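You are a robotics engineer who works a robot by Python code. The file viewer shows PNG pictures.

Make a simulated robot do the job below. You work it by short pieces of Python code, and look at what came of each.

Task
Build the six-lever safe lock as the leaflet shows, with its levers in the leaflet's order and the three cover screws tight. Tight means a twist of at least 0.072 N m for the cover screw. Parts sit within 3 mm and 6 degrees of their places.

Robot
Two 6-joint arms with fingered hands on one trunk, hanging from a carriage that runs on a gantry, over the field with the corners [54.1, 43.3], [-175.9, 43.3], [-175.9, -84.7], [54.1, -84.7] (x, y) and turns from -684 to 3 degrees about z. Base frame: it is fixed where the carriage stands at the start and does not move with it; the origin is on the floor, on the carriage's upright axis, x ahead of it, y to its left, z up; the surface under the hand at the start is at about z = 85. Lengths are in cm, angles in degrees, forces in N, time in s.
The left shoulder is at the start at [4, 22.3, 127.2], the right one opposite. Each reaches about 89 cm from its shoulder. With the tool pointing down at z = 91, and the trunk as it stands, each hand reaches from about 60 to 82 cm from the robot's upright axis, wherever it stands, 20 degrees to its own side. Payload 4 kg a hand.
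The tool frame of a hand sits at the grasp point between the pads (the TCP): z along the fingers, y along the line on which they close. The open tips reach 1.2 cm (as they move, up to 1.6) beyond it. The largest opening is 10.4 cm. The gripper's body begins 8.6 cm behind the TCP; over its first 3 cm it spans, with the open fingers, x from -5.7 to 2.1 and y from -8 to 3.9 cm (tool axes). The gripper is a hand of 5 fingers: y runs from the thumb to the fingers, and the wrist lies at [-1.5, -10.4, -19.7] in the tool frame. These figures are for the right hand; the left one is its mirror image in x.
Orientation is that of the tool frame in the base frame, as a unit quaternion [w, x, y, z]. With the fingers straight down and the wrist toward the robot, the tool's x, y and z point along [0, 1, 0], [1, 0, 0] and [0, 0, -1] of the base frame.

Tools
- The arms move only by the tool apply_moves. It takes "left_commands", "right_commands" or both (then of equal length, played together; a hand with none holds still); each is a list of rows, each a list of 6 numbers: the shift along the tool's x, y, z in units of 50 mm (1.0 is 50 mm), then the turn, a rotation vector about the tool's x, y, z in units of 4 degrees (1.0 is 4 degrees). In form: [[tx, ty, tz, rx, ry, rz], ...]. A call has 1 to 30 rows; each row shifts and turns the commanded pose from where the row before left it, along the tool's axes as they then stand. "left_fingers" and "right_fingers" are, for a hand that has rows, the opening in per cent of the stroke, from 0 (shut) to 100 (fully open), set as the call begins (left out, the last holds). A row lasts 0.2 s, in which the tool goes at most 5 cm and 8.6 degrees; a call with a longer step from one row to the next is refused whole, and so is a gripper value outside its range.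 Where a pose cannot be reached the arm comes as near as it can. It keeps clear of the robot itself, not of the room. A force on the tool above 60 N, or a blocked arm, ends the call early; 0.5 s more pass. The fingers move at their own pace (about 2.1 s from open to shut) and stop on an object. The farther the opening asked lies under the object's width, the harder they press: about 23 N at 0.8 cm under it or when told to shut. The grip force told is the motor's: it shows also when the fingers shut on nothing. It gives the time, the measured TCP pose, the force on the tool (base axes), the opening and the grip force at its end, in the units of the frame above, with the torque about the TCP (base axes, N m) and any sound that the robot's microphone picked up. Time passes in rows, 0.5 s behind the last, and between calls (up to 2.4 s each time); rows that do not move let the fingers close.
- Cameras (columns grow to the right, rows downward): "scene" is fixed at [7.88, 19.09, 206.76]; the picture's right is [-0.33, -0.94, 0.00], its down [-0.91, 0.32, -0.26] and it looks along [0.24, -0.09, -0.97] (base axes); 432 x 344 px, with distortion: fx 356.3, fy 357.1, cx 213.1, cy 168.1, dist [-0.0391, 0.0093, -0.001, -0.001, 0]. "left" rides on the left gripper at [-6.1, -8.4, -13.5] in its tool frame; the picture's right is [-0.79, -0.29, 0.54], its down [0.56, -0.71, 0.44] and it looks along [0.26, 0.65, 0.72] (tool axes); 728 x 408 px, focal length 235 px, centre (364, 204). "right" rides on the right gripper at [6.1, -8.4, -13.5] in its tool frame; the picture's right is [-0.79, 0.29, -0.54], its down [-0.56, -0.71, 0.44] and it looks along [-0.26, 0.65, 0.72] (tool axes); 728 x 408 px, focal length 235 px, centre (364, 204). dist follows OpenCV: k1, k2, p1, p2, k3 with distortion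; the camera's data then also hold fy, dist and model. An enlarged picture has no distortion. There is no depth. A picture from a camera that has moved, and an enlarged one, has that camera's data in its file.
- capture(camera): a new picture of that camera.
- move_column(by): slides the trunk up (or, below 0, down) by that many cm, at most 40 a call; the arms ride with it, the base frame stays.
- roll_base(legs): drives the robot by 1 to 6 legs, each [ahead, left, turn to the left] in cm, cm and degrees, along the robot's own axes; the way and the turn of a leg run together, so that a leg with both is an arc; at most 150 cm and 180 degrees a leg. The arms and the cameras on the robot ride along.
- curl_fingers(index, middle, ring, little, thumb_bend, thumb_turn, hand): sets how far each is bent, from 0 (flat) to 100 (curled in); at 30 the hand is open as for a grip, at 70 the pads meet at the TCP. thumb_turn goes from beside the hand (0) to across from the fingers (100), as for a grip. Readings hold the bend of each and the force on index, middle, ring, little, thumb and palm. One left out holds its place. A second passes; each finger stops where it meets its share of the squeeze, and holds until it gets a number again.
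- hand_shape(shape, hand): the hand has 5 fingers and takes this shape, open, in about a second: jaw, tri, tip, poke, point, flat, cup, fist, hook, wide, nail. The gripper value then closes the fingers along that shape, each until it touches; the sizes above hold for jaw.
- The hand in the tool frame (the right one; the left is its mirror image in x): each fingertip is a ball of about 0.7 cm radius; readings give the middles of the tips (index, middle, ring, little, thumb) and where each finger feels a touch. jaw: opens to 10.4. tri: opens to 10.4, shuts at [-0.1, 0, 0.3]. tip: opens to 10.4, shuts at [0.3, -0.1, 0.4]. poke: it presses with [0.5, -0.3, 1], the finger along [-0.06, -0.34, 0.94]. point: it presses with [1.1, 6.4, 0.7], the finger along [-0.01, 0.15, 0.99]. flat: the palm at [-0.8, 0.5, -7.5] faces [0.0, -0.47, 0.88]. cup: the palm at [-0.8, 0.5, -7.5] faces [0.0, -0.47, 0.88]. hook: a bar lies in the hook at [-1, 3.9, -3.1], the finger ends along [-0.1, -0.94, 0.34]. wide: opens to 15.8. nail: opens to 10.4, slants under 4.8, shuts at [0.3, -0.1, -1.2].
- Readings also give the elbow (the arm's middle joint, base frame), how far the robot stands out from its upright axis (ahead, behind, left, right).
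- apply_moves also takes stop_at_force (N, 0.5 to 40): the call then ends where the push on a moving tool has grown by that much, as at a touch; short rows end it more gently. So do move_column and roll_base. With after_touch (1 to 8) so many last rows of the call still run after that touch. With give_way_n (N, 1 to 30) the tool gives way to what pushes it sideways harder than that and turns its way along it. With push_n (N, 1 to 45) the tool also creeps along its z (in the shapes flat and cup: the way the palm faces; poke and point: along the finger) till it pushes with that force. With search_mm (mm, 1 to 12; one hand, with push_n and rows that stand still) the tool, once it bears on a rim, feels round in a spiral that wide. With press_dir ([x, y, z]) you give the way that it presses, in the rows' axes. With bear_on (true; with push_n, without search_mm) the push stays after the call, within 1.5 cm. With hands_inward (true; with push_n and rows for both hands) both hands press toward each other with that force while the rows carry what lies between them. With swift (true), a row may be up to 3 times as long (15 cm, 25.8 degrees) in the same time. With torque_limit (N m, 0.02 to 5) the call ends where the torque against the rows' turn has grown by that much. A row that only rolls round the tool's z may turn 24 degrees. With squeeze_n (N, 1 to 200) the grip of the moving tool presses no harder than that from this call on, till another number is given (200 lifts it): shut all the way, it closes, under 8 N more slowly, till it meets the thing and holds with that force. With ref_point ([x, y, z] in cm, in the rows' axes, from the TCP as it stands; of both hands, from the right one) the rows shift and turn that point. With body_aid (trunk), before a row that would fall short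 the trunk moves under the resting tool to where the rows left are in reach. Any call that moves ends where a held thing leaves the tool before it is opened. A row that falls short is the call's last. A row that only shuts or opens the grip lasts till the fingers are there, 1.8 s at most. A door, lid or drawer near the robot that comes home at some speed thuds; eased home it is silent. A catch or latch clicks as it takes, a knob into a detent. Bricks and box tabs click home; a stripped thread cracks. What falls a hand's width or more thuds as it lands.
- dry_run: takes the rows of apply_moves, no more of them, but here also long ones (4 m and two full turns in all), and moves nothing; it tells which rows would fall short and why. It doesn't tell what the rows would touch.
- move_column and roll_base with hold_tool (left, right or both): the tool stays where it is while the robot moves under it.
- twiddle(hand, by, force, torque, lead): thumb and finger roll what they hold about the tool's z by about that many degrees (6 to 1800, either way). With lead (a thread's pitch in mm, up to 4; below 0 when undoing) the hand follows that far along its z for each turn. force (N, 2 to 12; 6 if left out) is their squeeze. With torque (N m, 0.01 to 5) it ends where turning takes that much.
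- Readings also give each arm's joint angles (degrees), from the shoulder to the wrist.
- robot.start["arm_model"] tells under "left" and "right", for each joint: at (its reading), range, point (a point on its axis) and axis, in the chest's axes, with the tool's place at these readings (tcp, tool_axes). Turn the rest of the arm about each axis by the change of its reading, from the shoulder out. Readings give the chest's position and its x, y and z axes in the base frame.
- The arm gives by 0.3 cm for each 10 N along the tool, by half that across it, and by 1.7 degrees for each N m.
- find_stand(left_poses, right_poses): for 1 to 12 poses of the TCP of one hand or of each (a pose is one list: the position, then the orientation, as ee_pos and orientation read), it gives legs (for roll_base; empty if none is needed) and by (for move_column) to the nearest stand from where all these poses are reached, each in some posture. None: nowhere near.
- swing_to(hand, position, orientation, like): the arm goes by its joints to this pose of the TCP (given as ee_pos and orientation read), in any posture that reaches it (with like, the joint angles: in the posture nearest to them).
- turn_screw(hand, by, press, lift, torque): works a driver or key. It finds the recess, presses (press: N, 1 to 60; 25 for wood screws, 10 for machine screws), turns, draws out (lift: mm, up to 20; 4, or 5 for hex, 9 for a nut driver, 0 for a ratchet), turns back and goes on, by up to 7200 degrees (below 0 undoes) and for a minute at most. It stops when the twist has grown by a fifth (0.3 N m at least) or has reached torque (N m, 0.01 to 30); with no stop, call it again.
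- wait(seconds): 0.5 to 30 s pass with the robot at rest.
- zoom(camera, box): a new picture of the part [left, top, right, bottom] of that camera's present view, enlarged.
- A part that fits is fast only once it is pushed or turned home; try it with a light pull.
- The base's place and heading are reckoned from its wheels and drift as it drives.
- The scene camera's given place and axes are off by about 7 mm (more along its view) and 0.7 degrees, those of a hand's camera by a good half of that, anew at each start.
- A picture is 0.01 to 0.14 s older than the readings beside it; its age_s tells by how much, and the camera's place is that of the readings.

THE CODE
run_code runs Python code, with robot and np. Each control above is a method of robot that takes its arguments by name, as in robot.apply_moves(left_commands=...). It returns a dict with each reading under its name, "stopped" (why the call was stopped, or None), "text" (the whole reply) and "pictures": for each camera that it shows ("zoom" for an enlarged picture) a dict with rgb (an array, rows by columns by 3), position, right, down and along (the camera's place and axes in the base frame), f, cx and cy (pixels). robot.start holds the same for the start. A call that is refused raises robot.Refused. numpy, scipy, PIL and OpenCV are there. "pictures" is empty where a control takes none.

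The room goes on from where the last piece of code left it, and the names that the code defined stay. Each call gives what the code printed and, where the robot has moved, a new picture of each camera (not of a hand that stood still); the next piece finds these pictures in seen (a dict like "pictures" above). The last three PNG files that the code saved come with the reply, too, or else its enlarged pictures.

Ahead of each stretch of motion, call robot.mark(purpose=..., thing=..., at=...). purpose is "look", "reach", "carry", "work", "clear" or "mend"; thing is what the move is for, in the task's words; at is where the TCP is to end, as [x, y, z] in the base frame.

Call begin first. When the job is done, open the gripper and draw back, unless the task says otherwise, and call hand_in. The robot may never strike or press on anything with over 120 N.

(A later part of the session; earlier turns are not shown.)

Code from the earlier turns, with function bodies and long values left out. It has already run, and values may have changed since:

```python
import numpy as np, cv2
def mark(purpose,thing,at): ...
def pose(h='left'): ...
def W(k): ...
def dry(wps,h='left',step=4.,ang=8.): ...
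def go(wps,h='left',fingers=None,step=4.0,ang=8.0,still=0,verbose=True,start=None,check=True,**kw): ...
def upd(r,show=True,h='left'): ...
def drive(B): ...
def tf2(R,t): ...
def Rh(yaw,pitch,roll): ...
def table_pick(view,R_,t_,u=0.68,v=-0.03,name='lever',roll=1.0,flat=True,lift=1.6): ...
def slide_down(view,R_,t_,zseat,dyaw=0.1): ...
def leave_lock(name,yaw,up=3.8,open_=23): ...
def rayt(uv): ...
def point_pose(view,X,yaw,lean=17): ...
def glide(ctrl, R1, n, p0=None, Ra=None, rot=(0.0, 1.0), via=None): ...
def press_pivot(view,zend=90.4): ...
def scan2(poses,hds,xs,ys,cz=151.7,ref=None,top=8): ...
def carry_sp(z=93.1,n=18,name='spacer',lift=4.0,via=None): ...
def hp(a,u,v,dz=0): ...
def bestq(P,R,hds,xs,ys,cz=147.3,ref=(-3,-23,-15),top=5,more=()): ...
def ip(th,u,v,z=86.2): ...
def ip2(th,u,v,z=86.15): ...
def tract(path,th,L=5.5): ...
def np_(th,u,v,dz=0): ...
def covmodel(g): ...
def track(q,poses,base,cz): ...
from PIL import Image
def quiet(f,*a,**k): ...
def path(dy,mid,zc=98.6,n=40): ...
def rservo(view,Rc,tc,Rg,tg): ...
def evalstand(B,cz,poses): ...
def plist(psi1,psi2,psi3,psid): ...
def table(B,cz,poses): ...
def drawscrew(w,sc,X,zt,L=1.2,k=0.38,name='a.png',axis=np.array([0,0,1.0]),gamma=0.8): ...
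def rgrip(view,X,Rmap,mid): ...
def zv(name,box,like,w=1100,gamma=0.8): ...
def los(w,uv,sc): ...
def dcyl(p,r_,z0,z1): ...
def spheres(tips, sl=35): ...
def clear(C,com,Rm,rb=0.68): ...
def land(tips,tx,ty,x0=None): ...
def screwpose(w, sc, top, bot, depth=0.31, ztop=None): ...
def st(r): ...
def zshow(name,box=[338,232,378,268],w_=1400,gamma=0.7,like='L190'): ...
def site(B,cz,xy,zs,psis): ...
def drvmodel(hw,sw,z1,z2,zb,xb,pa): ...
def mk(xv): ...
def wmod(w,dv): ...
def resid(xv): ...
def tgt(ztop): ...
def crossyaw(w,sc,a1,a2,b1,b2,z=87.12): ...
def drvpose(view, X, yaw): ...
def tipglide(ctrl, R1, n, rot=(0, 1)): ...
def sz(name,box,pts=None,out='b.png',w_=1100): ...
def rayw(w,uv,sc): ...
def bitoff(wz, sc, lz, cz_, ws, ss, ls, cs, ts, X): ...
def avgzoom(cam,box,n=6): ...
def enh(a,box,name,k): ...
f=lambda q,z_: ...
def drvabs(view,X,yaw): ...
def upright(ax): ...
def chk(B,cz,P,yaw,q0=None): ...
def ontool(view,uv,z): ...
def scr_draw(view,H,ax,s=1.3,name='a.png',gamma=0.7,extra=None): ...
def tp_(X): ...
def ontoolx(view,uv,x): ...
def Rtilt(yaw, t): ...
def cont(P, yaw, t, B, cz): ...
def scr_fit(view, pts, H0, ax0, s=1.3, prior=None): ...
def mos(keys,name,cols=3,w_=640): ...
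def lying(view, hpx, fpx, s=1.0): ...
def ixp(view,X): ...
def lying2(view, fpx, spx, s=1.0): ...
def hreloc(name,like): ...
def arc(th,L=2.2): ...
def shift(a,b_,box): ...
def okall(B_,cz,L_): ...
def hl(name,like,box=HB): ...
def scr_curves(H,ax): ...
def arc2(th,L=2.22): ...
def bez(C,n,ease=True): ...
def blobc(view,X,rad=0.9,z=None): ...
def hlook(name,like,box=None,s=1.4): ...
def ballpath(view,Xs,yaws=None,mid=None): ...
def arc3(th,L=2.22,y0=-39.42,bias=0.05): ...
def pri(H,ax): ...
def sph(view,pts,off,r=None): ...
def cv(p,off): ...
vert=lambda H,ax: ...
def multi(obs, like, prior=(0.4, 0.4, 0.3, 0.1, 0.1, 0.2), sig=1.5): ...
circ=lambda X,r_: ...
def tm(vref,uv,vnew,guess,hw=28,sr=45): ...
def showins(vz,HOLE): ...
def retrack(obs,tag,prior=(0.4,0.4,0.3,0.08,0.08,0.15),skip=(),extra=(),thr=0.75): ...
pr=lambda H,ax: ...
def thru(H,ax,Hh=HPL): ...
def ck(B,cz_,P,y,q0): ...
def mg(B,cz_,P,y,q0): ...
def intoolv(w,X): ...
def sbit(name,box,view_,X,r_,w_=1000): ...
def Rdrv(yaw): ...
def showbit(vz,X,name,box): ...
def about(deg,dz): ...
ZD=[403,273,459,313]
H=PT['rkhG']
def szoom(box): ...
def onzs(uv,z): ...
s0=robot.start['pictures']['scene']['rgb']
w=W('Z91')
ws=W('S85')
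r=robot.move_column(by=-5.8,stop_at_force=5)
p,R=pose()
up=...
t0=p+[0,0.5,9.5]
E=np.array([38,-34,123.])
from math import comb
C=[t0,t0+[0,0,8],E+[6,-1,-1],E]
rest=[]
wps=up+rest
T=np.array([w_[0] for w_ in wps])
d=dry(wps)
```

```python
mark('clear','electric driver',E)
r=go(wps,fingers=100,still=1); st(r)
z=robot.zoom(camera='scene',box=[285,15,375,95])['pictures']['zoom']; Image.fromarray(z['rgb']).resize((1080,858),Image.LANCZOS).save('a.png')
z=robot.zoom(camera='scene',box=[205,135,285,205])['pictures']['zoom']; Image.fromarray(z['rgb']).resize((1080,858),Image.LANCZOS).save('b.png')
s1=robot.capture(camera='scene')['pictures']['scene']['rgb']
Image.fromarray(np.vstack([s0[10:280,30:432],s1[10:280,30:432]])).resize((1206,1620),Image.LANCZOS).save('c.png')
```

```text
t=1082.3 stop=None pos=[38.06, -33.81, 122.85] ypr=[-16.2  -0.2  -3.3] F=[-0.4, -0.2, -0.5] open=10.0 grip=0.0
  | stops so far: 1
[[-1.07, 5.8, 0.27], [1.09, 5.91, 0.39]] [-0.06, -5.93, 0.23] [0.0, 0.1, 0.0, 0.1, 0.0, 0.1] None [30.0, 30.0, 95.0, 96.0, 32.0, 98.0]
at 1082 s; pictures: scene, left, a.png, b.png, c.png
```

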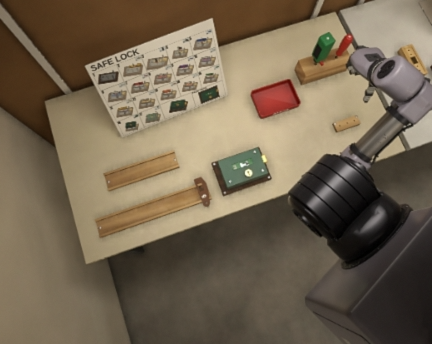

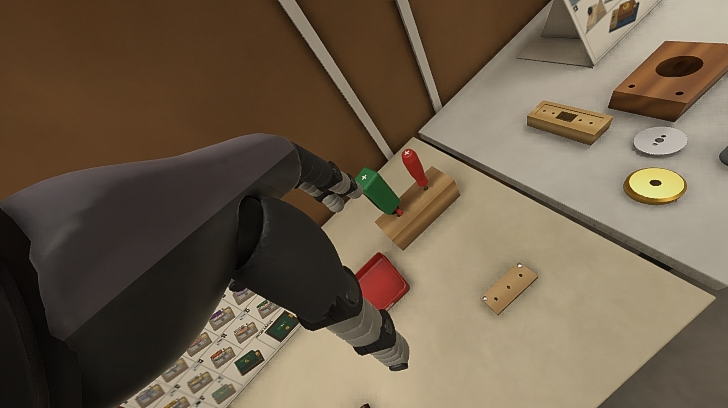

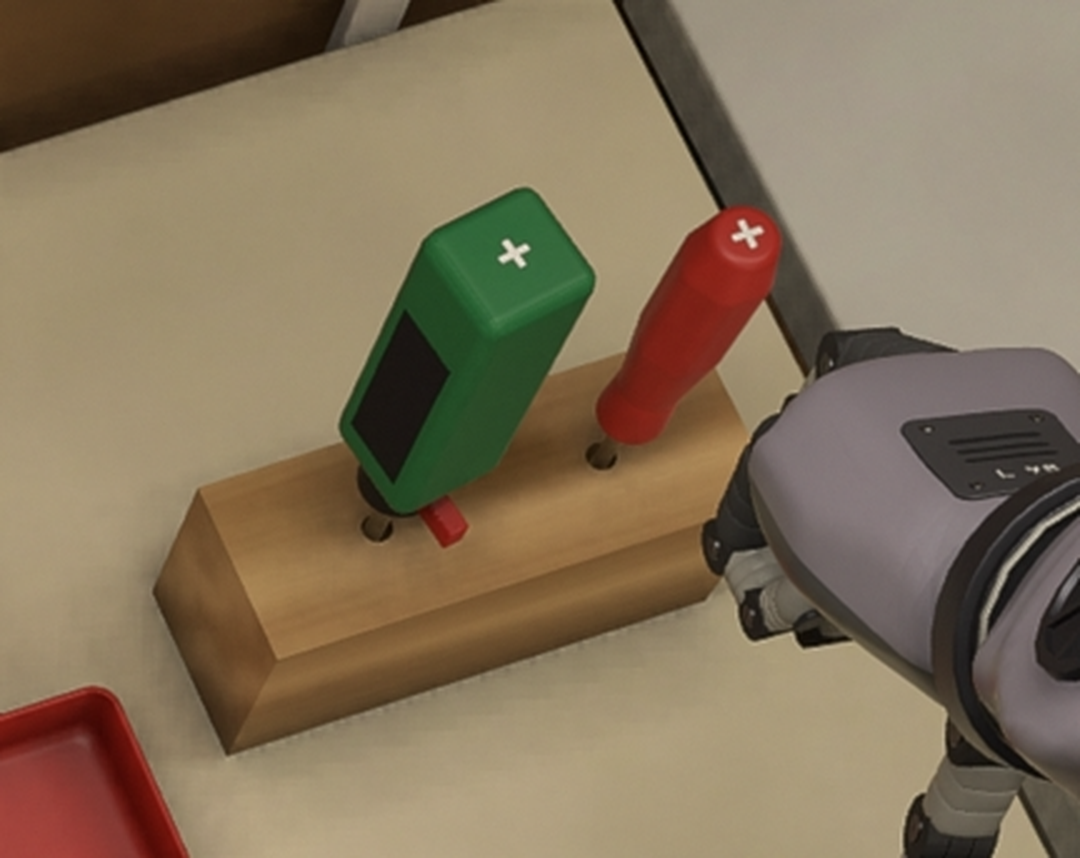

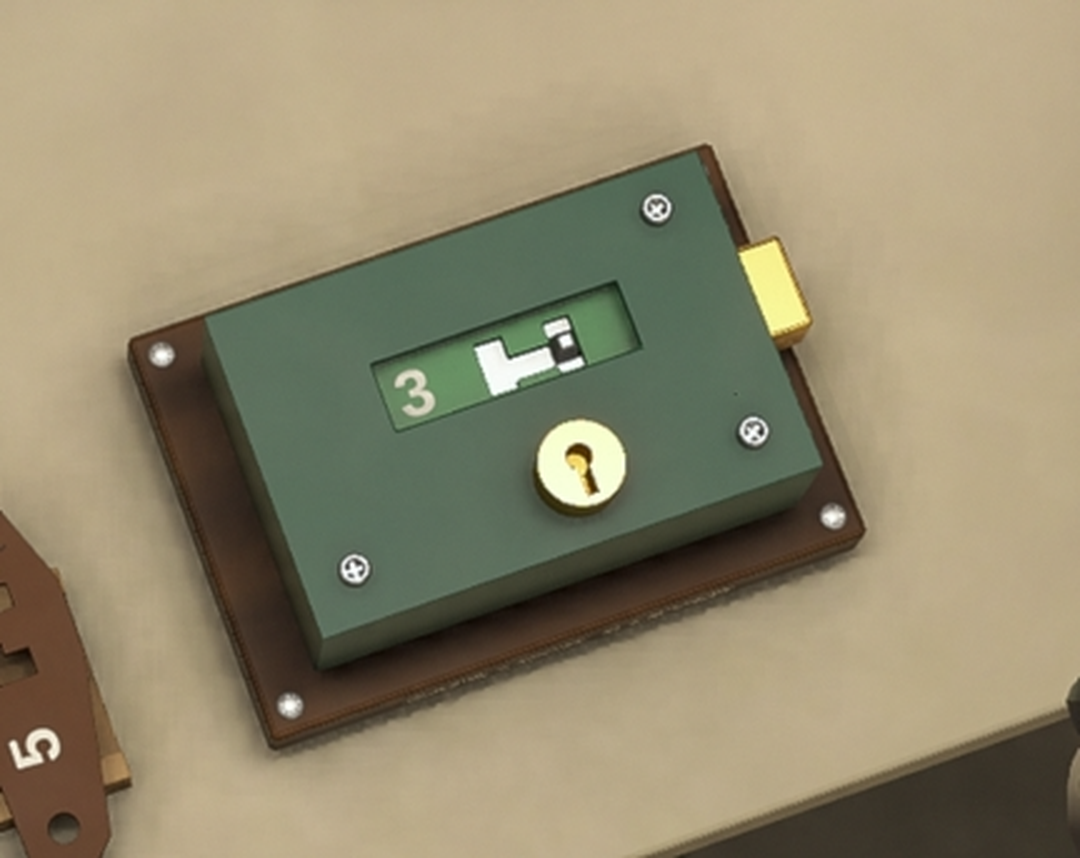

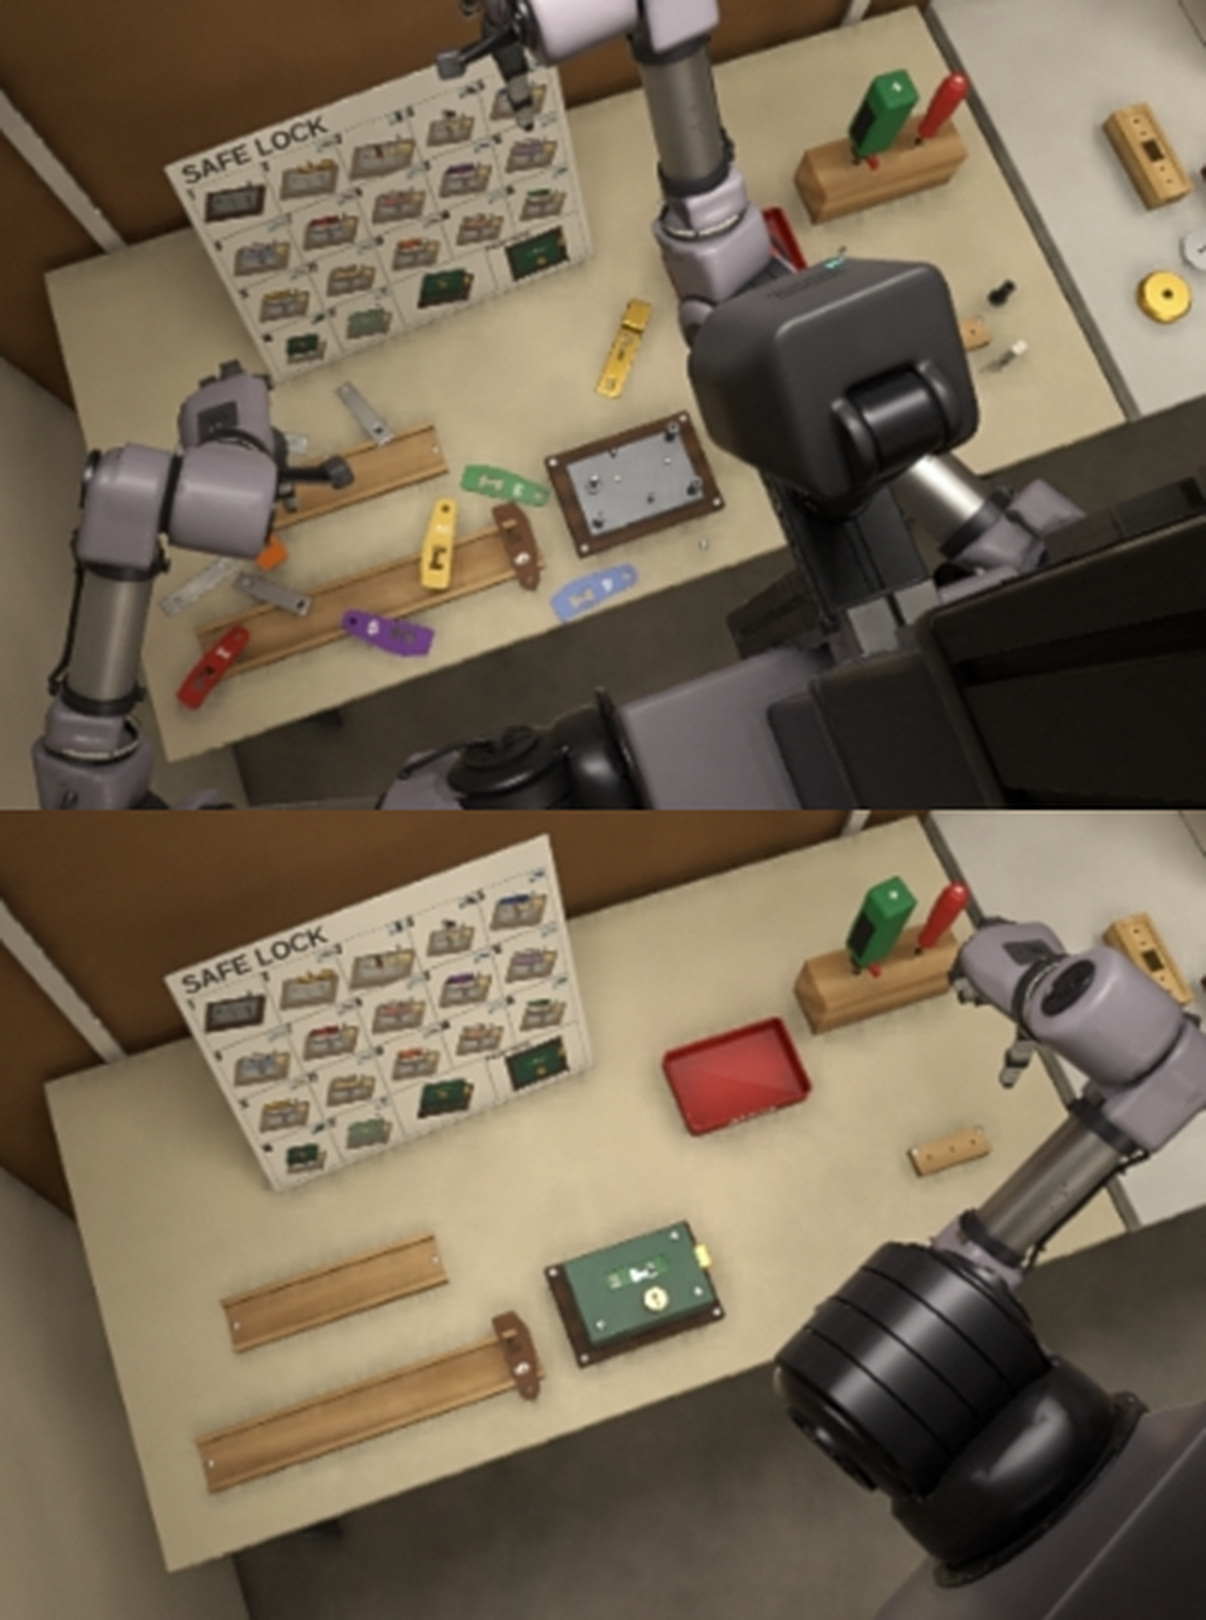

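```python
tl=[]
rows_=[]
for y0 in (15,78):
    rows_.append(np.hstack([robot.zoom(camera='scene',box=[x0,y0,x0+79,y0+63])['pictures']['zoom']['rgb'] for x0 in (78,157)]))
Image.fromarray(np.vstack(rows_)).resize((1500,1190),Image.LANCZOS).save('a.png')
z=robot.zoom(camera='scene',box=[165,78,228,122])['pictures']['zoom']; Image.fromarray(z['rgb']).resize((1200,953),Image.LANCZOS).save('b.png')
z=robot.zoom(camera='scene',box=[182,172,226,212])['pictures']['zoom']; Image.fromarray(z['rgb']).resize((900,715),Image.LANCZOS).save('c.png')
```

```text
at 1082 s; pictures: a.png, b.png, c.png
```

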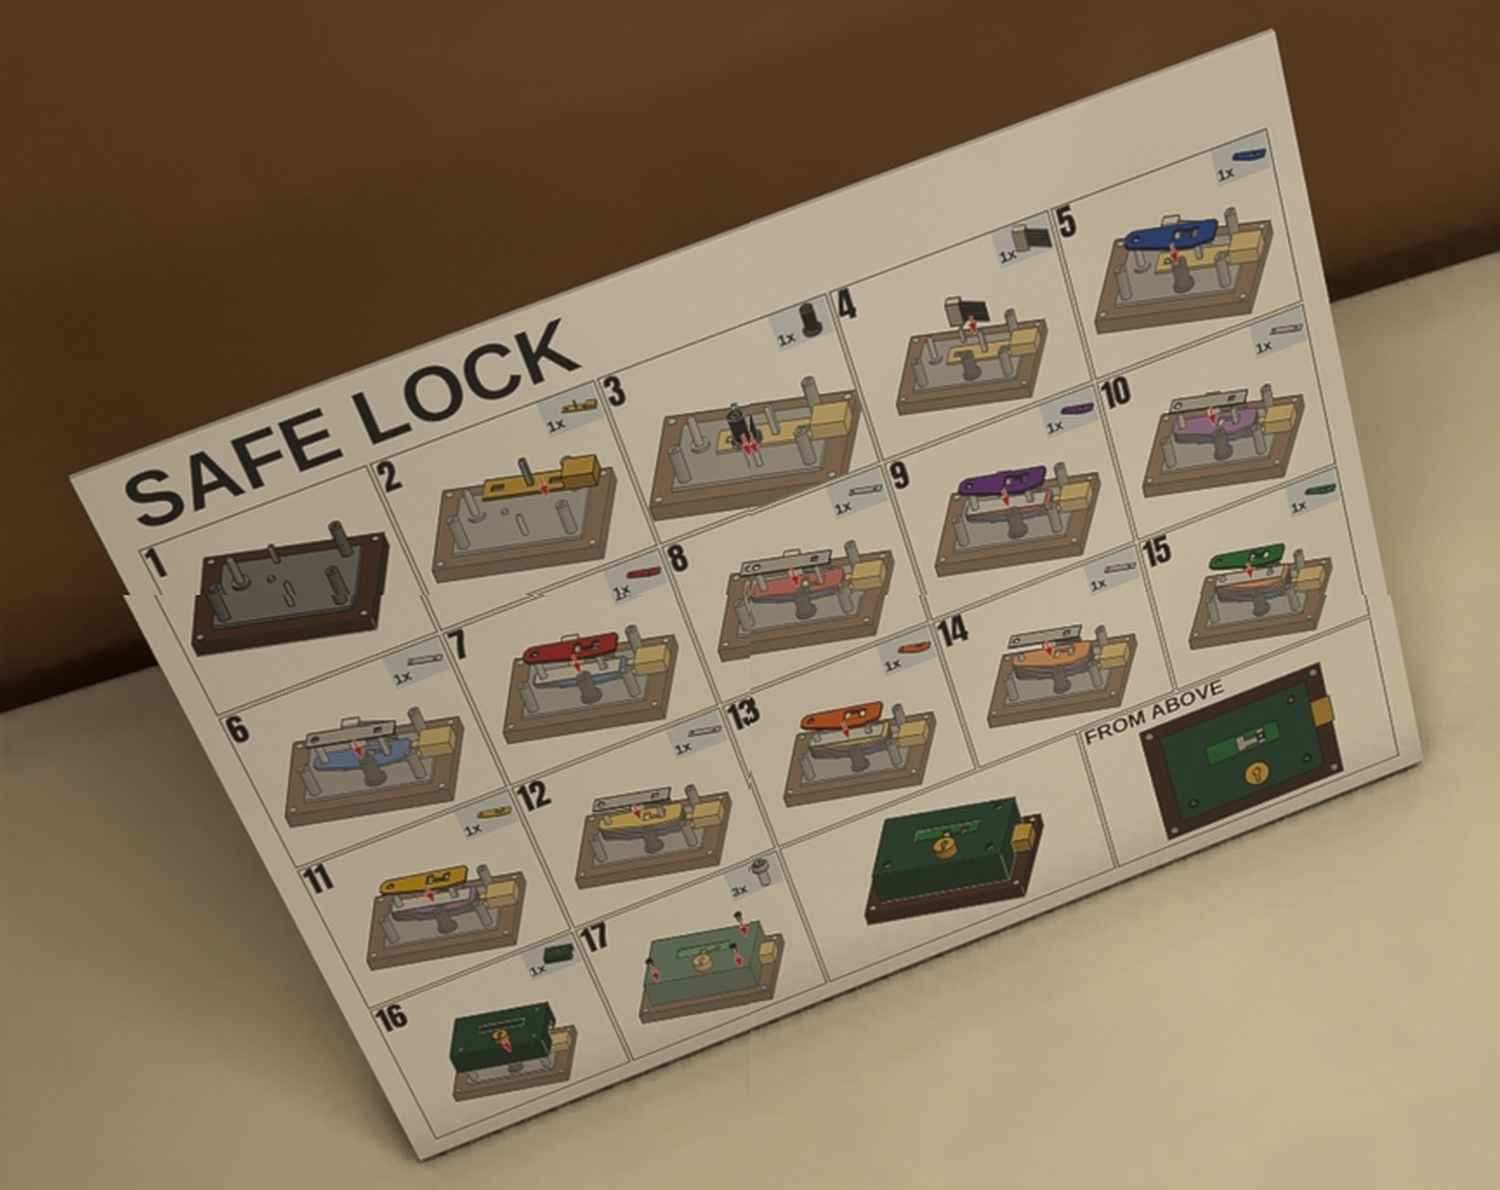

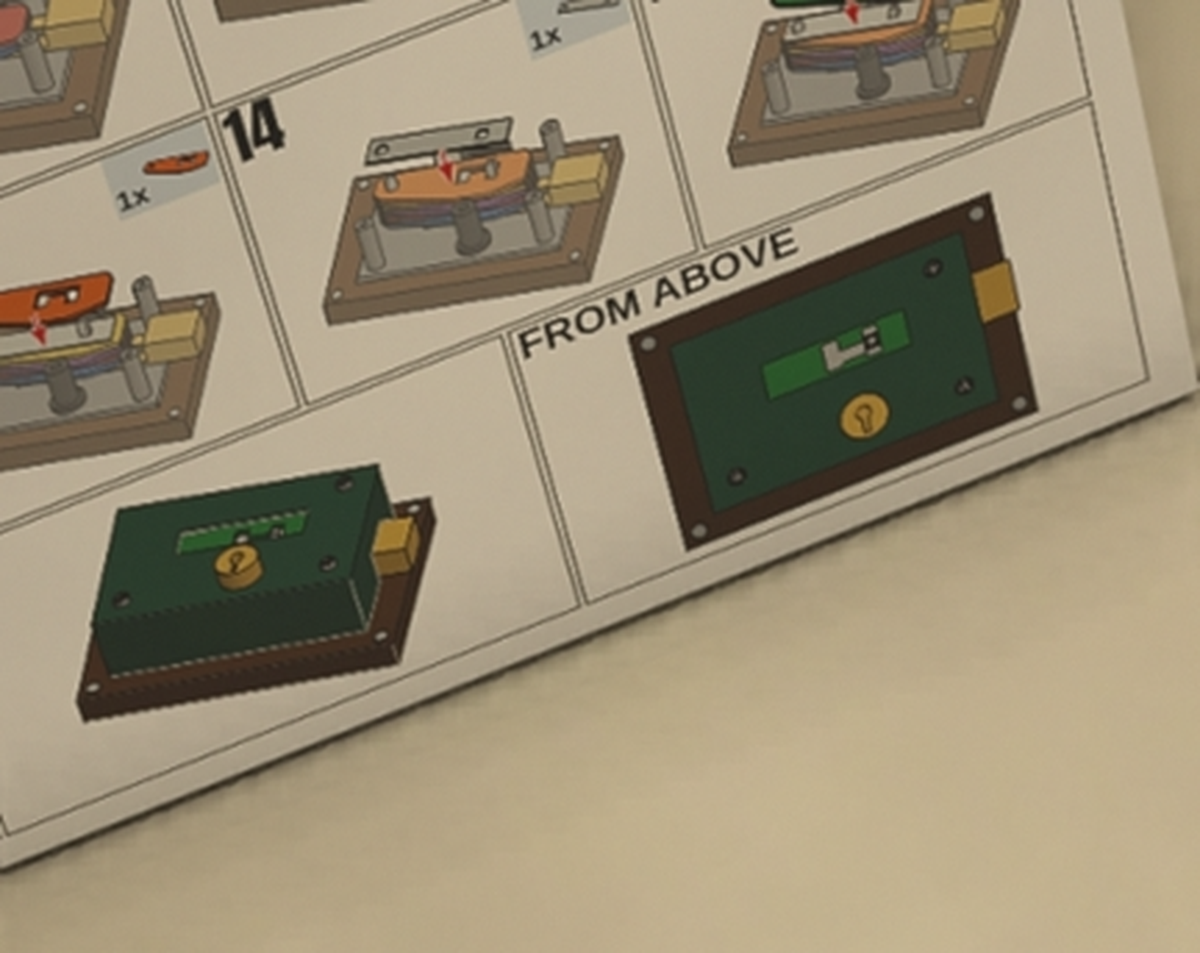

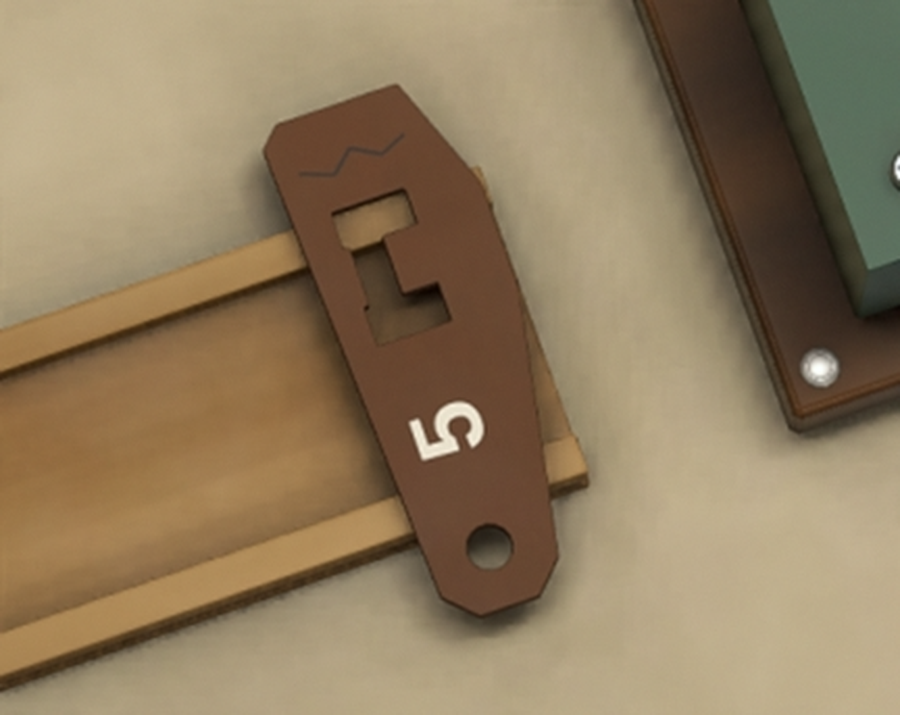

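Request:
hand_in()

```text
Handed in.
```

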